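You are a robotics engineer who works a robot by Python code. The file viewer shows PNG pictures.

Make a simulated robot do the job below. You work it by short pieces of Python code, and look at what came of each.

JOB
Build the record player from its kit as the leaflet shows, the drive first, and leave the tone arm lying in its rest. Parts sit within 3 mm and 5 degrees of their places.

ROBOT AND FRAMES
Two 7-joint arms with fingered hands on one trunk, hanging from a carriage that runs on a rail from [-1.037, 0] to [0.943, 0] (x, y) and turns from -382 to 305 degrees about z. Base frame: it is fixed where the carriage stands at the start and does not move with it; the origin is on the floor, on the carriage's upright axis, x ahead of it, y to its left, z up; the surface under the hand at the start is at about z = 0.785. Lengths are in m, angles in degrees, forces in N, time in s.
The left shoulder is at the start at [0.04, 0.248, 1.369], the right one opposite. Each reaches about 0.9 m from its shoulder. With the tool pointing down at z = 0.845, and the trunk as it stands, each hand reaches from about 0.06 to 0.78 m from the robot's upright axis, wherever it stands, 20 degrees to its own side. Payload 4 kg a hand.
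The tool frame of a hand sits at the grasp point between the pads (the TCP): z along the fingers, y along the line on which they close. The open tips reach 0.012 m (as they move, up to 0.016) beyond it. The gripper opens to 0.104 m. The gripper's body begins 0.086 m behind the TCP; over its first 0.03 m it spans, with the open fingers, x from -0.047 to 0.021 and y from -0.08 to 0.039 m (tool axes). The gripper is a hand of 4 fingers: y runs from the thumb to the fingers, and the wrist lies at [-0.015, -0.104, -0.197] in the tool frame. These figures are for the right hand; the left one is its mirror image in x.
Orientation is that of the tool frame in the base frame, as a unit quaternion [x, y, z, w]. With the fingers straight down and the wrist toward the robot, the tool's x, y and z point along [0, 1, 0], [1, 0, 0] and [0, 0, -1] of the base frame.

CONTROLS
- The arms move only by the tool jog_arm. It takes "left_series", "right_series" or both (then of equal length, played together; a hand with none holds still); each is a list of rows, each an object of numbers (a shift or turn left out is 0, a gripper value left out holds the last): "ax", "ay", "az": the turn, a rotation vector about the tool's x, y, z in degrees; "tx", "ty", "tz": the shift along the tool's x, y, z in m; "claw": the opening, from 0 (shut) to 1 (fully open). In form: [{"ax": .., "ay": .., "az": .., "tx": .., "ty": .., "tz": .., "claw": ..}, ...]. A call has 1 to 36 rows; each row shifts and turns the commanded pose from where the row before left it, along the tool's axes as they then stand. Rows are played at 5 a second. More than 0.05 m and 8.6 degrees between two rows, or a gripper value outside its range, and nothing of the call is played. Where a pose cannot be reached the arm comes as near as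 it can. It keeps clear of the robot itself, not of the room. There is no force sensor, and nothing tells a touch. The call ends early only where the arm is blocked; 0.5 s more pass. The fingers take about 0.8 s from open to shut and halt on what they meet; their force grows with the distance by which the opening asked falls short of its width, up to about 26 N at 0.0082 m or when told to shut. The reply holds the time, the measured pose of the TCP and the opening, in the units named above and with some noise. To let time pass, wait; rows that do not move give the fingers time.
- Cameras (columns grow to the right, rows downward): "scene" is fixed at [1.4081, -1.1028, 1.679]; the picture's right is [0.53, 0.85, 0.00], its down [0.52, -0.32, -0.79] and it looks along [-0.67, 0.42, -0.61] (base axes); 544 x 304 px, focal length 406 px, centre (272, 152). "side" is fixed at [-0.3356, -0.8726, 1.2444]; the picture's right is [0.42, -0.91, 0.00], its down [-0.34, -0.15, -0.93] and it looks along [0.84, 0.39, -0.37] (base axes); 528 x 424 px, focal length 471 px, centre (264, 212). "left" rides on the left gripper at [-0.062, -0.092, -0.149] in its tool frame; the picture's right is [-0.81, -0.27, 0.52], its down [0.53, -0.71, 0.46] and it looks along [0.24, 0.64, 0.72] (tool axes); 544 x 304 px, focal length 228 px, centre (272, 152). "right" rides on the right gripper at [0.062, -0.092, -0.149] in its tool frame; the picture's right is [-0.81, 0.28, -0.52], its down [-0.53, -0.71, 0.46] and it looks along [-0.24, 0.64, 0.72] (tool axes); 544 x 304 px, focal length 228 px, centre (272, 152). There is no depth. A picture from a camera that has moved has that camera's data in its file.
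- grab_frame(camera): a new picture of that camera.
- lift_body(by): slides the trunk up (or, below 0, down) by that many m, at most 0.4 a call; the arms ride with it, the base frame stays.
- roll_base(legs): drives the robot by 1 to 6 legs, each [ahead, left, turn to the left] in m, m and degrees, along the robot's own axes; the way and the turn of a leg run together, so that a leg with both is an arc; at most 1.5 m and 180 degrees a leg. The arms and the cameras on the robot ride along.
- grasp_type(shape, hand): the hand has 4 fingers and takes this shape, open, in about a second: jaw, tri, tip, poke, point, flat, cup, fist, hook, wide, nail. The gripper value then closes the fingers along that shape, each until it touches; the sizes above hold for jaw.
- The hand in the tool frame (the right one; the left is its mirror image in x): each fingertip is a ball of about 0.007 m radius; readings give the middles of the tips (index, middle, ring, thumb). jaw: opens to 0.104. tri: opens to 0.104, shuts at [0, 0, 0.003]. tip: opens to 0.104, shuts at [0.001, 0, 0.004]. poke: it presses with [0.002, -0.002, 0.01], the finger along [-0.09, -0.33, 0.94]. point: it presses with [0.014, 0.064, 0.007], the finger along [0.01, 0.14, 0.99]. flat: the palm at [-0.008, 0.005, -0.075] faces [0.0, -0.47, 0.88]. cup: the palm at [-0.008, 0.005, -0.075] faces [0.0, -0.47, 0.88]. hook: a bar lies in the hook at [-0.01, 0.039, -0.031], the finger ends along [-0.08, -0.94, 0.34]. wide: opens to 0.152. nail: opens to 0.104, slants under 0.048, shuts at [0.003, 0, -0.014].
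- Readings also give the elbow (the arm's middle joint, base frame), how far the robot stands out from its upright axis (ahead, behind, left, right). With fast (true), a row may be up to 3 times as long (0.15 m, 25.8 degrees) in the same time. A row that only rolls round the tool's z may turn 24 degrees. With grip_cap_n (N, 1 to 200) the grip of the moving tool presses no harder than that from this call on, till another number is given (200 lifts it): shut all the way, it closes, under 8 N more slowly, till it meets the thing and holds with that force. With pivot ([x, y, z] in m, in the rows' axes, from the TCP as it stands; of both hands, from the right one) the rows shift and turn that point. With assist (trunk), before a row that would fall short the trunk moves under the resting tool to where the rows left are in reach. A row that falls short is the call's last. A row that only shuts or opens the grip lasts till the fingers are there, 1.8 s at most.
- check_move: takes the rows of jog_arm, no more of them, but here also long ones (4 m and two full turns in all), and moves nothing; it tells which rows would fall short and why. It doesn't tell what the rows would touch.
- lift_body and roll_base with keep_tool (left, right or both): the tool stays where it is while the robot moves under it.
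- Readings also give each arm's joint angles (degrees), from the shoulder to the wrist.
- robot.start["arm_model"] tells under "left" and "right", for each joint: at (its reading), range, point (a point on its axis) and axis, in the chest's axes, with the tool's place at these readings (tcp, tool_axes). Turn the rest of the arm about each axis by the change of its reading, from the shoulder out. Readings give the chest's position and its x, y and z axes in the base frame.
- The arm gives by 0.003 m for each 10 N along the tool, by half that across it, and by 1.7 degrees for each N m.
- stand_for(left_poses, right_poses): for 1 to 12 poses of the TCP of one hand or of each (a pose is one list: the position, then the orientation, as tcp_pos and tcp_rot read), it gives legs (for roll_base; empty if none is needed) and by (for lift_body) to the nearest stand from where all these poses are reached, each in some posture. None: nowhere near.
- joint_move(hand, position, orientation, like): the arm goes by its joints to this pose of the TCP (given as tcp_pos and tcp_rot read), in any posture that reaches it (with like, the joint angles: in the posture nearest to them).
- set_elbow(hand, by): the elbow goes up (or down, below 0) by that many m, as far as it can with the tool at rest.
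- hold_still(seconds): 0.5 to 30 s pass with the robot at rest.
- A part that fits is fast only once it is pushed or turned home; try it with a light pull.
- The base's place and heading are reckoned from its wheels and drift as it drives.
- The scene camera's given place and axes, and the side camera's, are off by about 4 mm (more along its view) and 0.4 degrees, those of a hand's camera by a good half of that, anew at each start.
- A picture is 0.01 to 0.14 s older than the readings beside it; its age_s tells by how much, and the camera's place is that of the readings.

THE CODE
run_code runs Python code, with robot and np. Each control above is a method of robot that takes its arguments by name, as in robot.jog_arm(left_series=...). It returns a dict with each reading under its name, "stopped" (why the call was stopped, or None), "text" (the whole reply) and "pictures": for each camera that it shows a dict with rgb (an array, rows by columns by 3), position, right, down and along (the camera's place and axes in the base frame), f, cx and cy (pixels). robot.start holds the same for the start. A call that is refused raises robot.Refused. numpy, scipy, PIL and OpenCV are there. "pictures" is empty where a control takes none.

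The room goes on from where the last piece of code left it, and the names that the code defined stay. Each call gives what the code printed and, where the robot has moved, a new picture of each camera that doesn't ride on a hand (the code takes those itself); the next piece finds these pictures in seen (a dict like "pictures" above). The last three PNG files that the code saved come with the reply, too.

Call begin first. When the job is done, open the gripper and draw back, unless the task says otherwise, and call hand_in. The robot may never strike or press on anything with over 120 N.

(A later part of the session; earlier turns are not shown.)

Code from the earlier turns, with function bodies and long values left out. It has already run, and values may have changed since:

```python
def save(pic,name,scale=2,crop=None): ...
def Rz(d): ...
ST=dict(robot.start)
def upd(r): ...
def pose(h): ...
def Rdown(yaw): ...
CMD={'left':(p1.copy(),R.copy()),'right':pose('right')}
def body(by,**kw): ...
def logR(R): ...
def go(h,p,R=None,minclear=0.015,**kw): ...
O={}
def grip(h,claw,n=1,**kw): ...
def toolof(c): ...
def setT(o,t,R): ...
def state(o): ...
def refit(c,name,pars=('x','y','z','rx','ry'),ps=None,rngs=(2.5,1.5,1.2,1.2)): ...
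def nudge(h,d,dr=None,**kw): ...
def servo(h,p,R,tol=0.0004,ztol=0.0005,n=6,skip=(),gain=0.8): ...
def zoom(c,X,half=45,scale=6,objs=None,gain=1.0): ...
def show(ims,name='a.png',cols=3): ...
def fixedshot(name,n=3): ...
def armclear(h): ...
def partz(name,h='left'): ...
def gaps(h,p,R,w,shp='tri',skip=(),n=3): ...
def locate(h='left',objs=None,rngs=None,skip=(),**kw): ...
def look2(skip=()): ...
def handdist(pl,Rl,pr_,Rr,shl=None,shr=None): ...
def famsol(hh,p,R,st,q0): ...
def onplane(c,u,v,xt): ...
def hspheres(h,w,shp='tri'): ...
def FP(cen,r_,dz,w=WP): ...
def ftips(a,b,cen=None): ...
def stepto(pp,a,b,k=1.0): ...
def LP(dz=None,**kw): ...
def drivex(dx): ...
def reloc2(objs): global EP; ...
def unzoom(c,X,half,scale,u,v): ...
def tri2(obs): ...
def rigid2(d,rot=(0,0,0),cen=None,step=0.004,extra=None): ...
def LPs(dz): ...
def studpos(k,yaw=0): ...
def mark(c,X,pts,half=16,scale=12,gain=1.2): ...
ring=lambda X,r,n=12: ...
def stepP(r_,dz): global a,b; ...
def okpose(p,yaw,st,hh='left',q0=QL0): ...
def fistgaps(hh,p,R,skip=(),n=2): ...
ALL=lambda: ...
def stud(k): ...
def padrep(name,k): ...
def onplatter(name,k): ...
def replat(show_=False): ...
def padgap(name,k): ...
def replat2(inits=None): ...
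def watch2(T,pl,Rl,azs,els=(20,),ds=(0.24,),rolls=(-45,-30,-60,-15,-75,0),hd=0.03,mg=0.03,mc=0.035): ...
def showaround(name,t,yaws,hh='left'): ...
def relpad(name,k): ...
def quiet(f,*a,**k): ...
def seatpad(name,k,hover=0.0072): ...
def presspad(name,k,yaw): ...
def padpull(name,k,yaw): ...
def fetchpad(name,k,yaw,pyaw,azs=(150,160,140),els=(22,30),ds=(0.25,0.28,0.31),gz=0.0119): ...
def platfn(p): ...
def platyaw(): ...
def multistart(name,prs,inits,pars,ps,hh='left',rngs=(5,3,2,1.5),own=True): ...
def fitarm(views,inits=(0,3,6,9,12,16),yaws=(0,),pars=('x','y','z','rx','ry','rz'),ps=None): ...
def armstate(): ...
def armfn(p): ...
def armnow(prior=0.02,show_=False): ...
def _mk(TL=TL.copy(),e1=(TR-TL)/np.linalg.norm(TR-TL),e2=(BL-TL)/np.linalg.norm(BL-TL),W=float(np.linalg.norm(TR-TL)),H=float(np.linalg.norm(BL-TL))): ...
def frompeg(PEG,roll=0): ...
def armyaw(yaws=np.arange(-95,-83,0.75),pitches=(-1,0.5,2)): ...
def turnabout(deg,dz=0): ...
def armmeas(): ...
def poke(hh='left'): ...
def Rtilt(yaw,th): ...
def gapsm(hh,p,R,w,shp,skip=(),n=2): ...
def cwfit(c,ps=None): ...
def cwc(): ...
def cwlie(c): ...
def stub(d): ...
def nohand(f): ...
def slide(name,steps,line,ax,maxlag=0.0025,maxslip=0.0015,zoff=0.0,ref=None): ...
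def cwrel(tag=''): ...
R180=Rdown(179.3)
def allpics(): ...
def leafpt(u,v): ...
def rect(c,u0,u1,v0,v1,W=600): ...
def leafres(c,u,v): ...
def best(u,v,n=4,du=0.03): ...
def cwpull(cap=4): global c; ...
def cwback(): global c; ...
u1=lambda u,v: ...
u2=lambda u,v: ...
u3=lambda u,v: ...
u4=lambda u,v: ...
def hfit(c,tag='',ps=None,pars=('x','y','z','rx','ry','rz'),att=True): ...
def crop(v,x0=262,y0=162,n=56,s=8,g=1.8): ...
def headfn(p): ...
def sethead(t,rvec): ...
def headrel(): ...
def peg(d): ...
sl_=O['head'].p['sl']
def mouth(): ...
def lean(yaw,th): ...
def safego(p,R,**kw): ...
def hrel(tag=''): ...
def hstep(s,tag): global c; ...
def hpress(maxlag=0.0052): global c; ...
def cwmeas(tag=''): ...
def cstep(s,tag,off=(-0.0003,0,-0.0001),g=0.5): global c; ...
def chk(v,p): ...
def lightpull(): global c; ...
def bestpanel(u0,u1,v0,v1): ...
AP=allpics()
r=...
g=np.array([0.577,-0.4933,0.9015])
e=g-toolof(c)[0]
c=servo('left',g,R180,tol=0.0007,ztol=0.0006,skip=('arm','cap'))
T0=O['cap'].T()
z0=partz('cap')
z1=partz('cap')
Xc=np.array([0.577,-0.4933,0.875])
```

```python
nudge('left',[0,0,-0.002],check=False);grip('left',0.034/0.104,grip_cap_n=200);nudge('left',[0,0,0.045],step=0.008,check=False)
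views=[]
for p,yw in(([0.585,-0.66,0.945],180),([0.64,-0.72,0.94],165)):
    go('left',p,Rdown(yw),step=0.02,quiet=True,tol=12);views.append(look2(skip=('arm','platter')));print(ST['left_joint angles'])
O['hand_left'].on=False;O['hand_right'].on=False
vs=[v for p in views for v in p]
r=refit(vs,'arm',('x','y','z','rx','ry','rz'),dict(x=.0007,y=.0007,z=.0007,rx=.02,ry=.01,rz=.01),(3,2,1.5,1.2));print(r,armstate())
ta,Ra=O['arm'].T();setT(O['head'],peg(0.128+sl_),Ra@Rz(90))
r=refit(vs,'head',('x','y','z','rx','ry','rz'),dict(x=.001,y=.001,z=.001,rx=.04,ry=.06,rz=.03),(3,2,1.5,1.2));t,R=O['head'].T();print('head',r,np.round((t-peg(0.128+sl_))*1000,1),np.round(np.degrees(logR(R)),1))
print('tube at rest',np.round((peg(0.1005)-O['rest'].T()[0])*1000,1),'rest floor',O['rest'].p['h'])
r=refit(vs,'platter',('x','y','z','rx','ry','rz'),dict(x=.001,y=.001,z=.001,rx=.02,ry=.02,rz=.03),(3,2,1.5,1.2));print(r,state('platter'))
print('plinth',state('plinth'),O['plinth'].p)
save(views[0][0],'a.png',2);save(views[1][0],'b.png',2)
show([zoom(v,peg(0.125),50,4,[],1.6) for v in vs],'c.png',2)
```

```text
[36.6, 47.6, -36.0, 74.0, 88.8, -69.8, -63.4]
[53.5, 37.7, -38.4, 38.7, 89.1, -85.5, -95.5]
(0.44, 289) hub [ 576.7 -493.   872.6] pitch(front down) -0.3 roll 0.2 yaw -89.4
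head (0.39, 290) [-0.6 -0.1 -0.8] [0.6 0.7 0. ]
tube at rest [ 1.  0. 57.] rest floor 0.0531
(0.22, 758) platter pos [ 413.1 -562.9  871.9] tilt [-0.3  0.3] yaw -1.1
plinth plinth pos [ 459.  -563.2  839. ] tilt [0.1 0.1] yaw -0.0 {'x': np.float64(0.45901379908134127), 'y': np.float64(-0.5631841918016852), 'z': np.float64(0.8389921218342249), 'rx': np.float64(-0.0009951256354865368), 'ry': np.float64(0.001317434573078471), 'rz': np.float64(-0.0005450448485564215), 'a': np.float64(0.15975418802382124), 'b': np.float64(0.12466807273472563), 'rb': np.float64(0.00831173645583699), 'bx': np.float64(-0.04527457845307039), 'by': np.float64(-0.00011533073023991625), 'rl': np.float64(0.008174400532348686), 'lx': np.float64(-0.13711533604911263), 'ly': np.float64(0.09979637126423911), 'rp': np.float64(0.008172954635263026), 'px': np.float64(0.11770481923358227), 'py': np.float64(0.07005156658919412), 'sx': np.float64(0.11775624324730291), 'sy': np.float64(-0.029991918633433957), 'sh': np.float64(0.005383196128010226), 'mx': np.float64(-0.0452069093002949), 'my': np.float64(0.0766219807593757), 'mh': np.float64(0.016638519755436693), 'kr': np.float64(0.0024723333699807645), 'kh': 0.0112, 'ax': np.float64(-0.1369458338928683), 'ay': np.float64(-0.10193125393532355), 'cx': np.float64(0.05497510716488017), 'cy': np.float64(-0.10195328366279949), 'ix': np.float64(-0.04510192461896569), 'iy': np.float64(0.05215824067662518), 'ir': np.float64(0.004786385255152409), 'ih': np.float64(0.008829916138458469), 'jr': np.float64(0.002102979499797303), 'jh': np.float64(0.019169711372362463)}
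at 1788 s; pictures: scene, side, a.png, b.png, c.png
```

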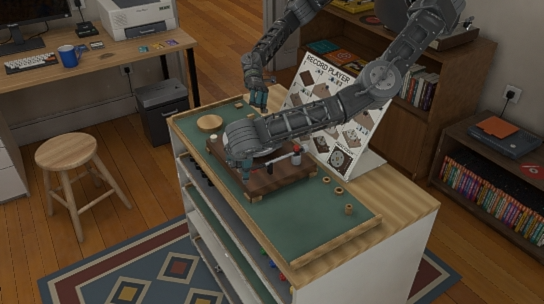

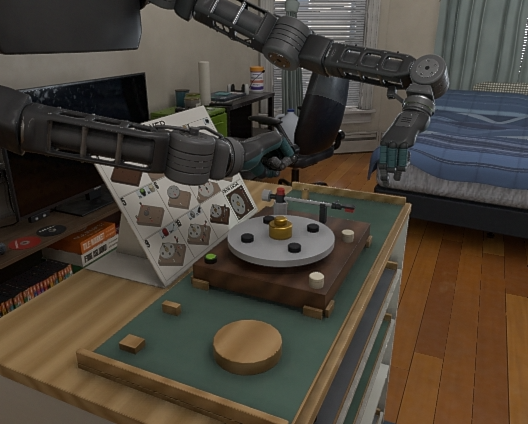

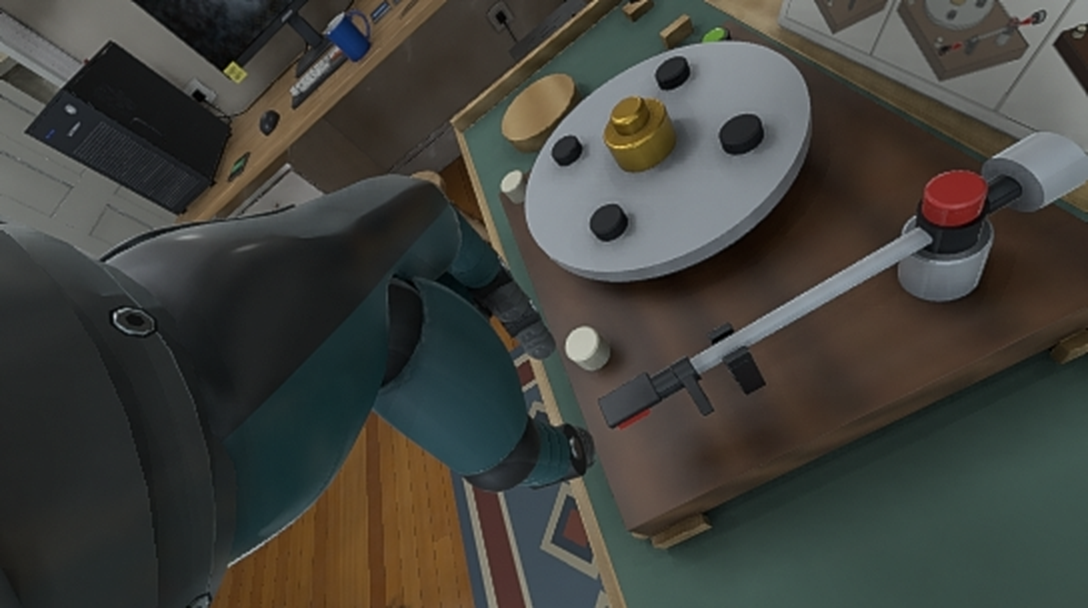

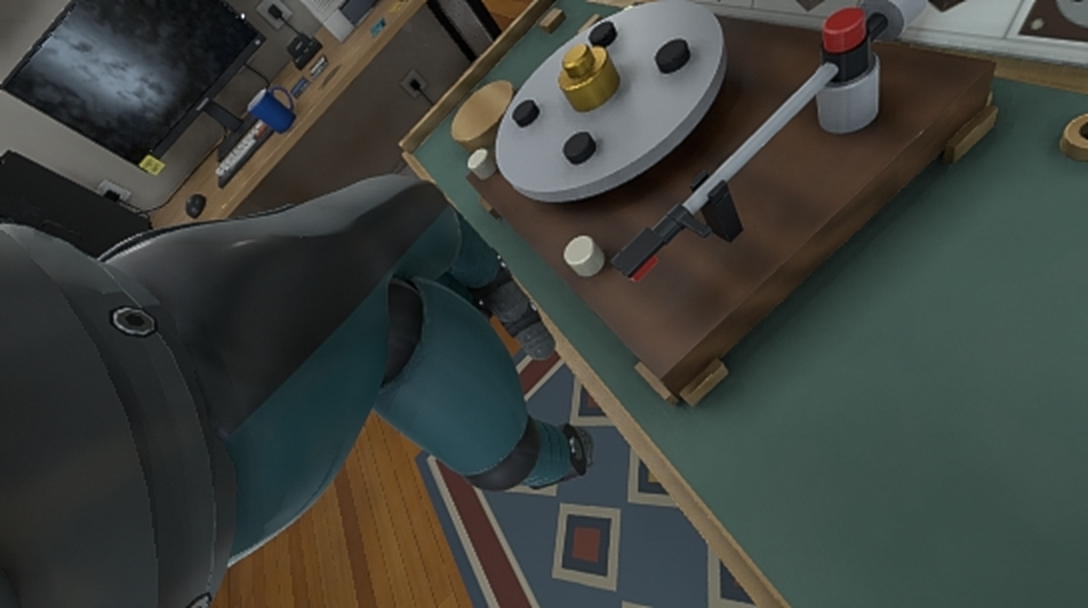

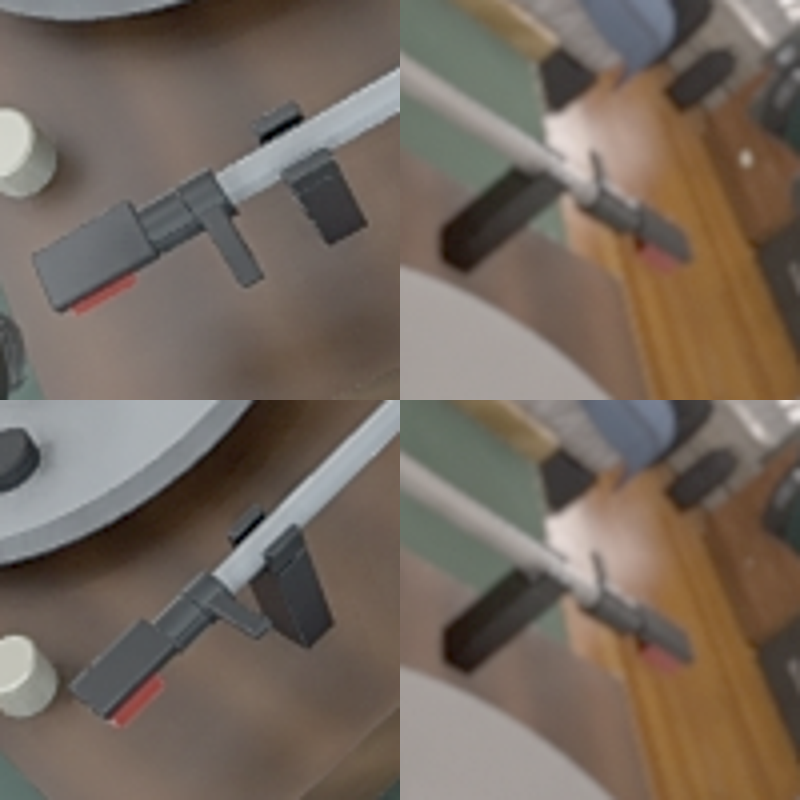

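```python
print(ST['chest position'],armclear('left'),armclear('right'))
r=body(0.16);print(r['stopped'],ST['chest position'],pose('left')[0],pose('right')[0],armclear('left'),armclear('right'),handdist(*CMD['left'],*CMD['right'],shl='jaw',shr='jaw'))
upd(robot.grasp_type(shape='jaw',hand='left'));upd(robot.grasp_type(shape='jaw',hand='right'))
grip('left',1.0,grip_cap_n=200);grip('right',1.0,grip_cap_n=200);upd(robot.hold_still(seconds=5));print(ST['left_width'],ST['right_width'])
s=fixedshot('side');save(s,'a.png',4,crop=(150,160,420,340));sc=fixedshot('scene');save(sc,'b.png',4,crop=(160,50,440,290))
c=locate('left',skip=('arm','platter'));save(c,'c.png',2)
```

```text
[0.5009, 0.0014, 1.3363] 0.152 0.043
None [0.4987, -0.0007, 1.4971] [ 0.6389 -0.7198  1.0991] [ 0.454  -0.5604  1.133 ] 0.29 0.164 0.14519596716039862
0.0943 0.0962
at 1802 s; pictures: scene, side, a.png, b.png, c.png
```

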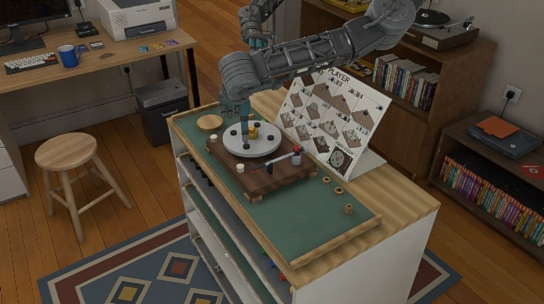

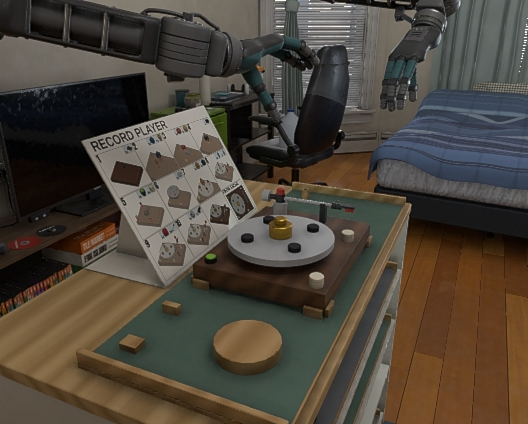

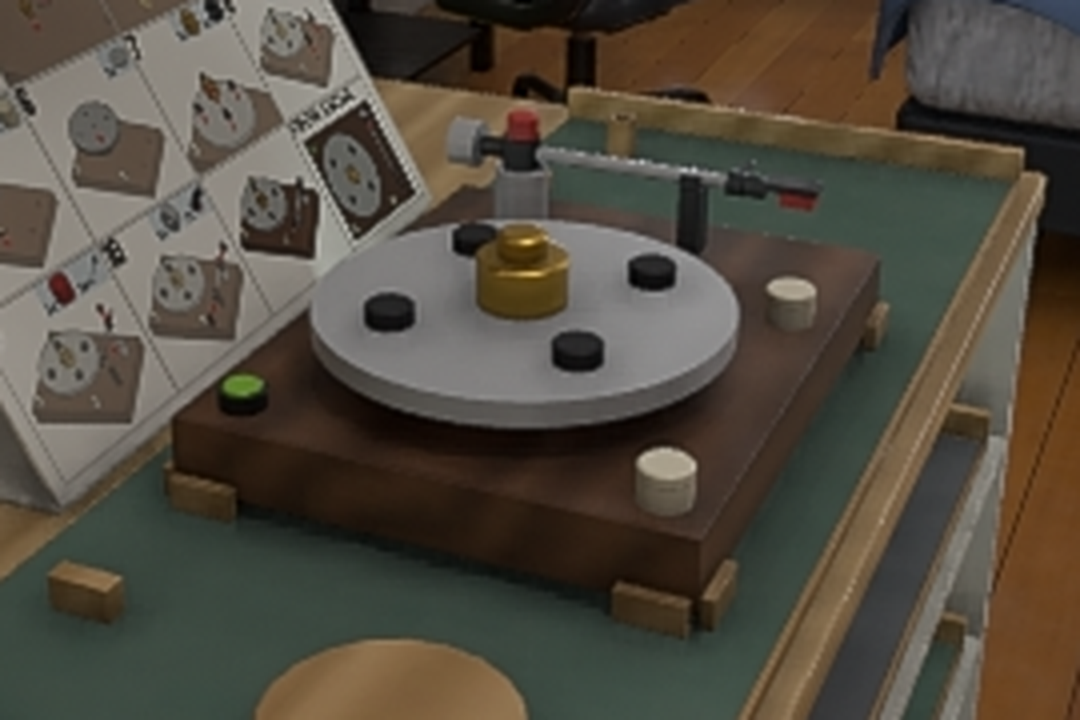

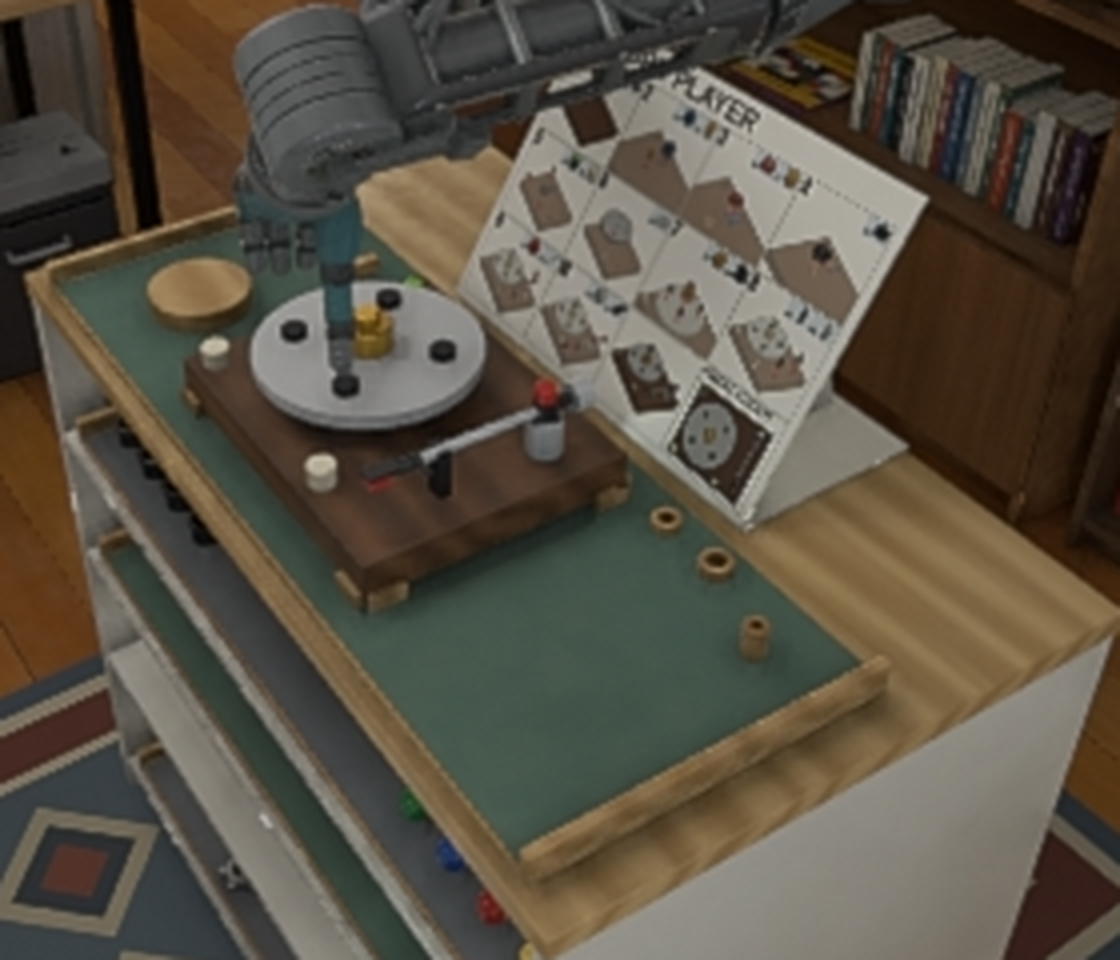

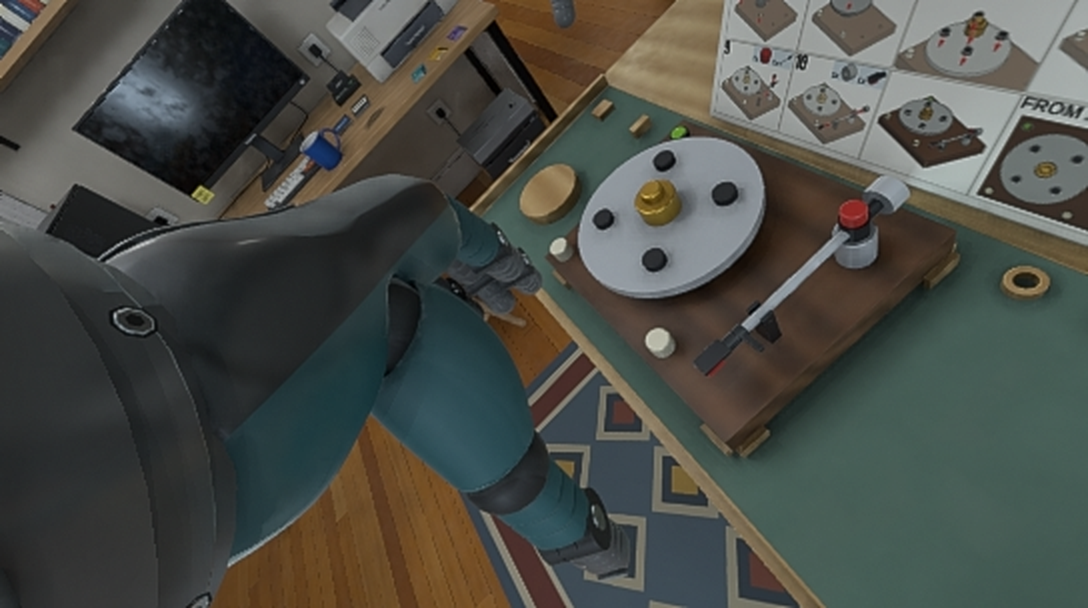

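Request:
hand_in()

```text
Handed in.
```

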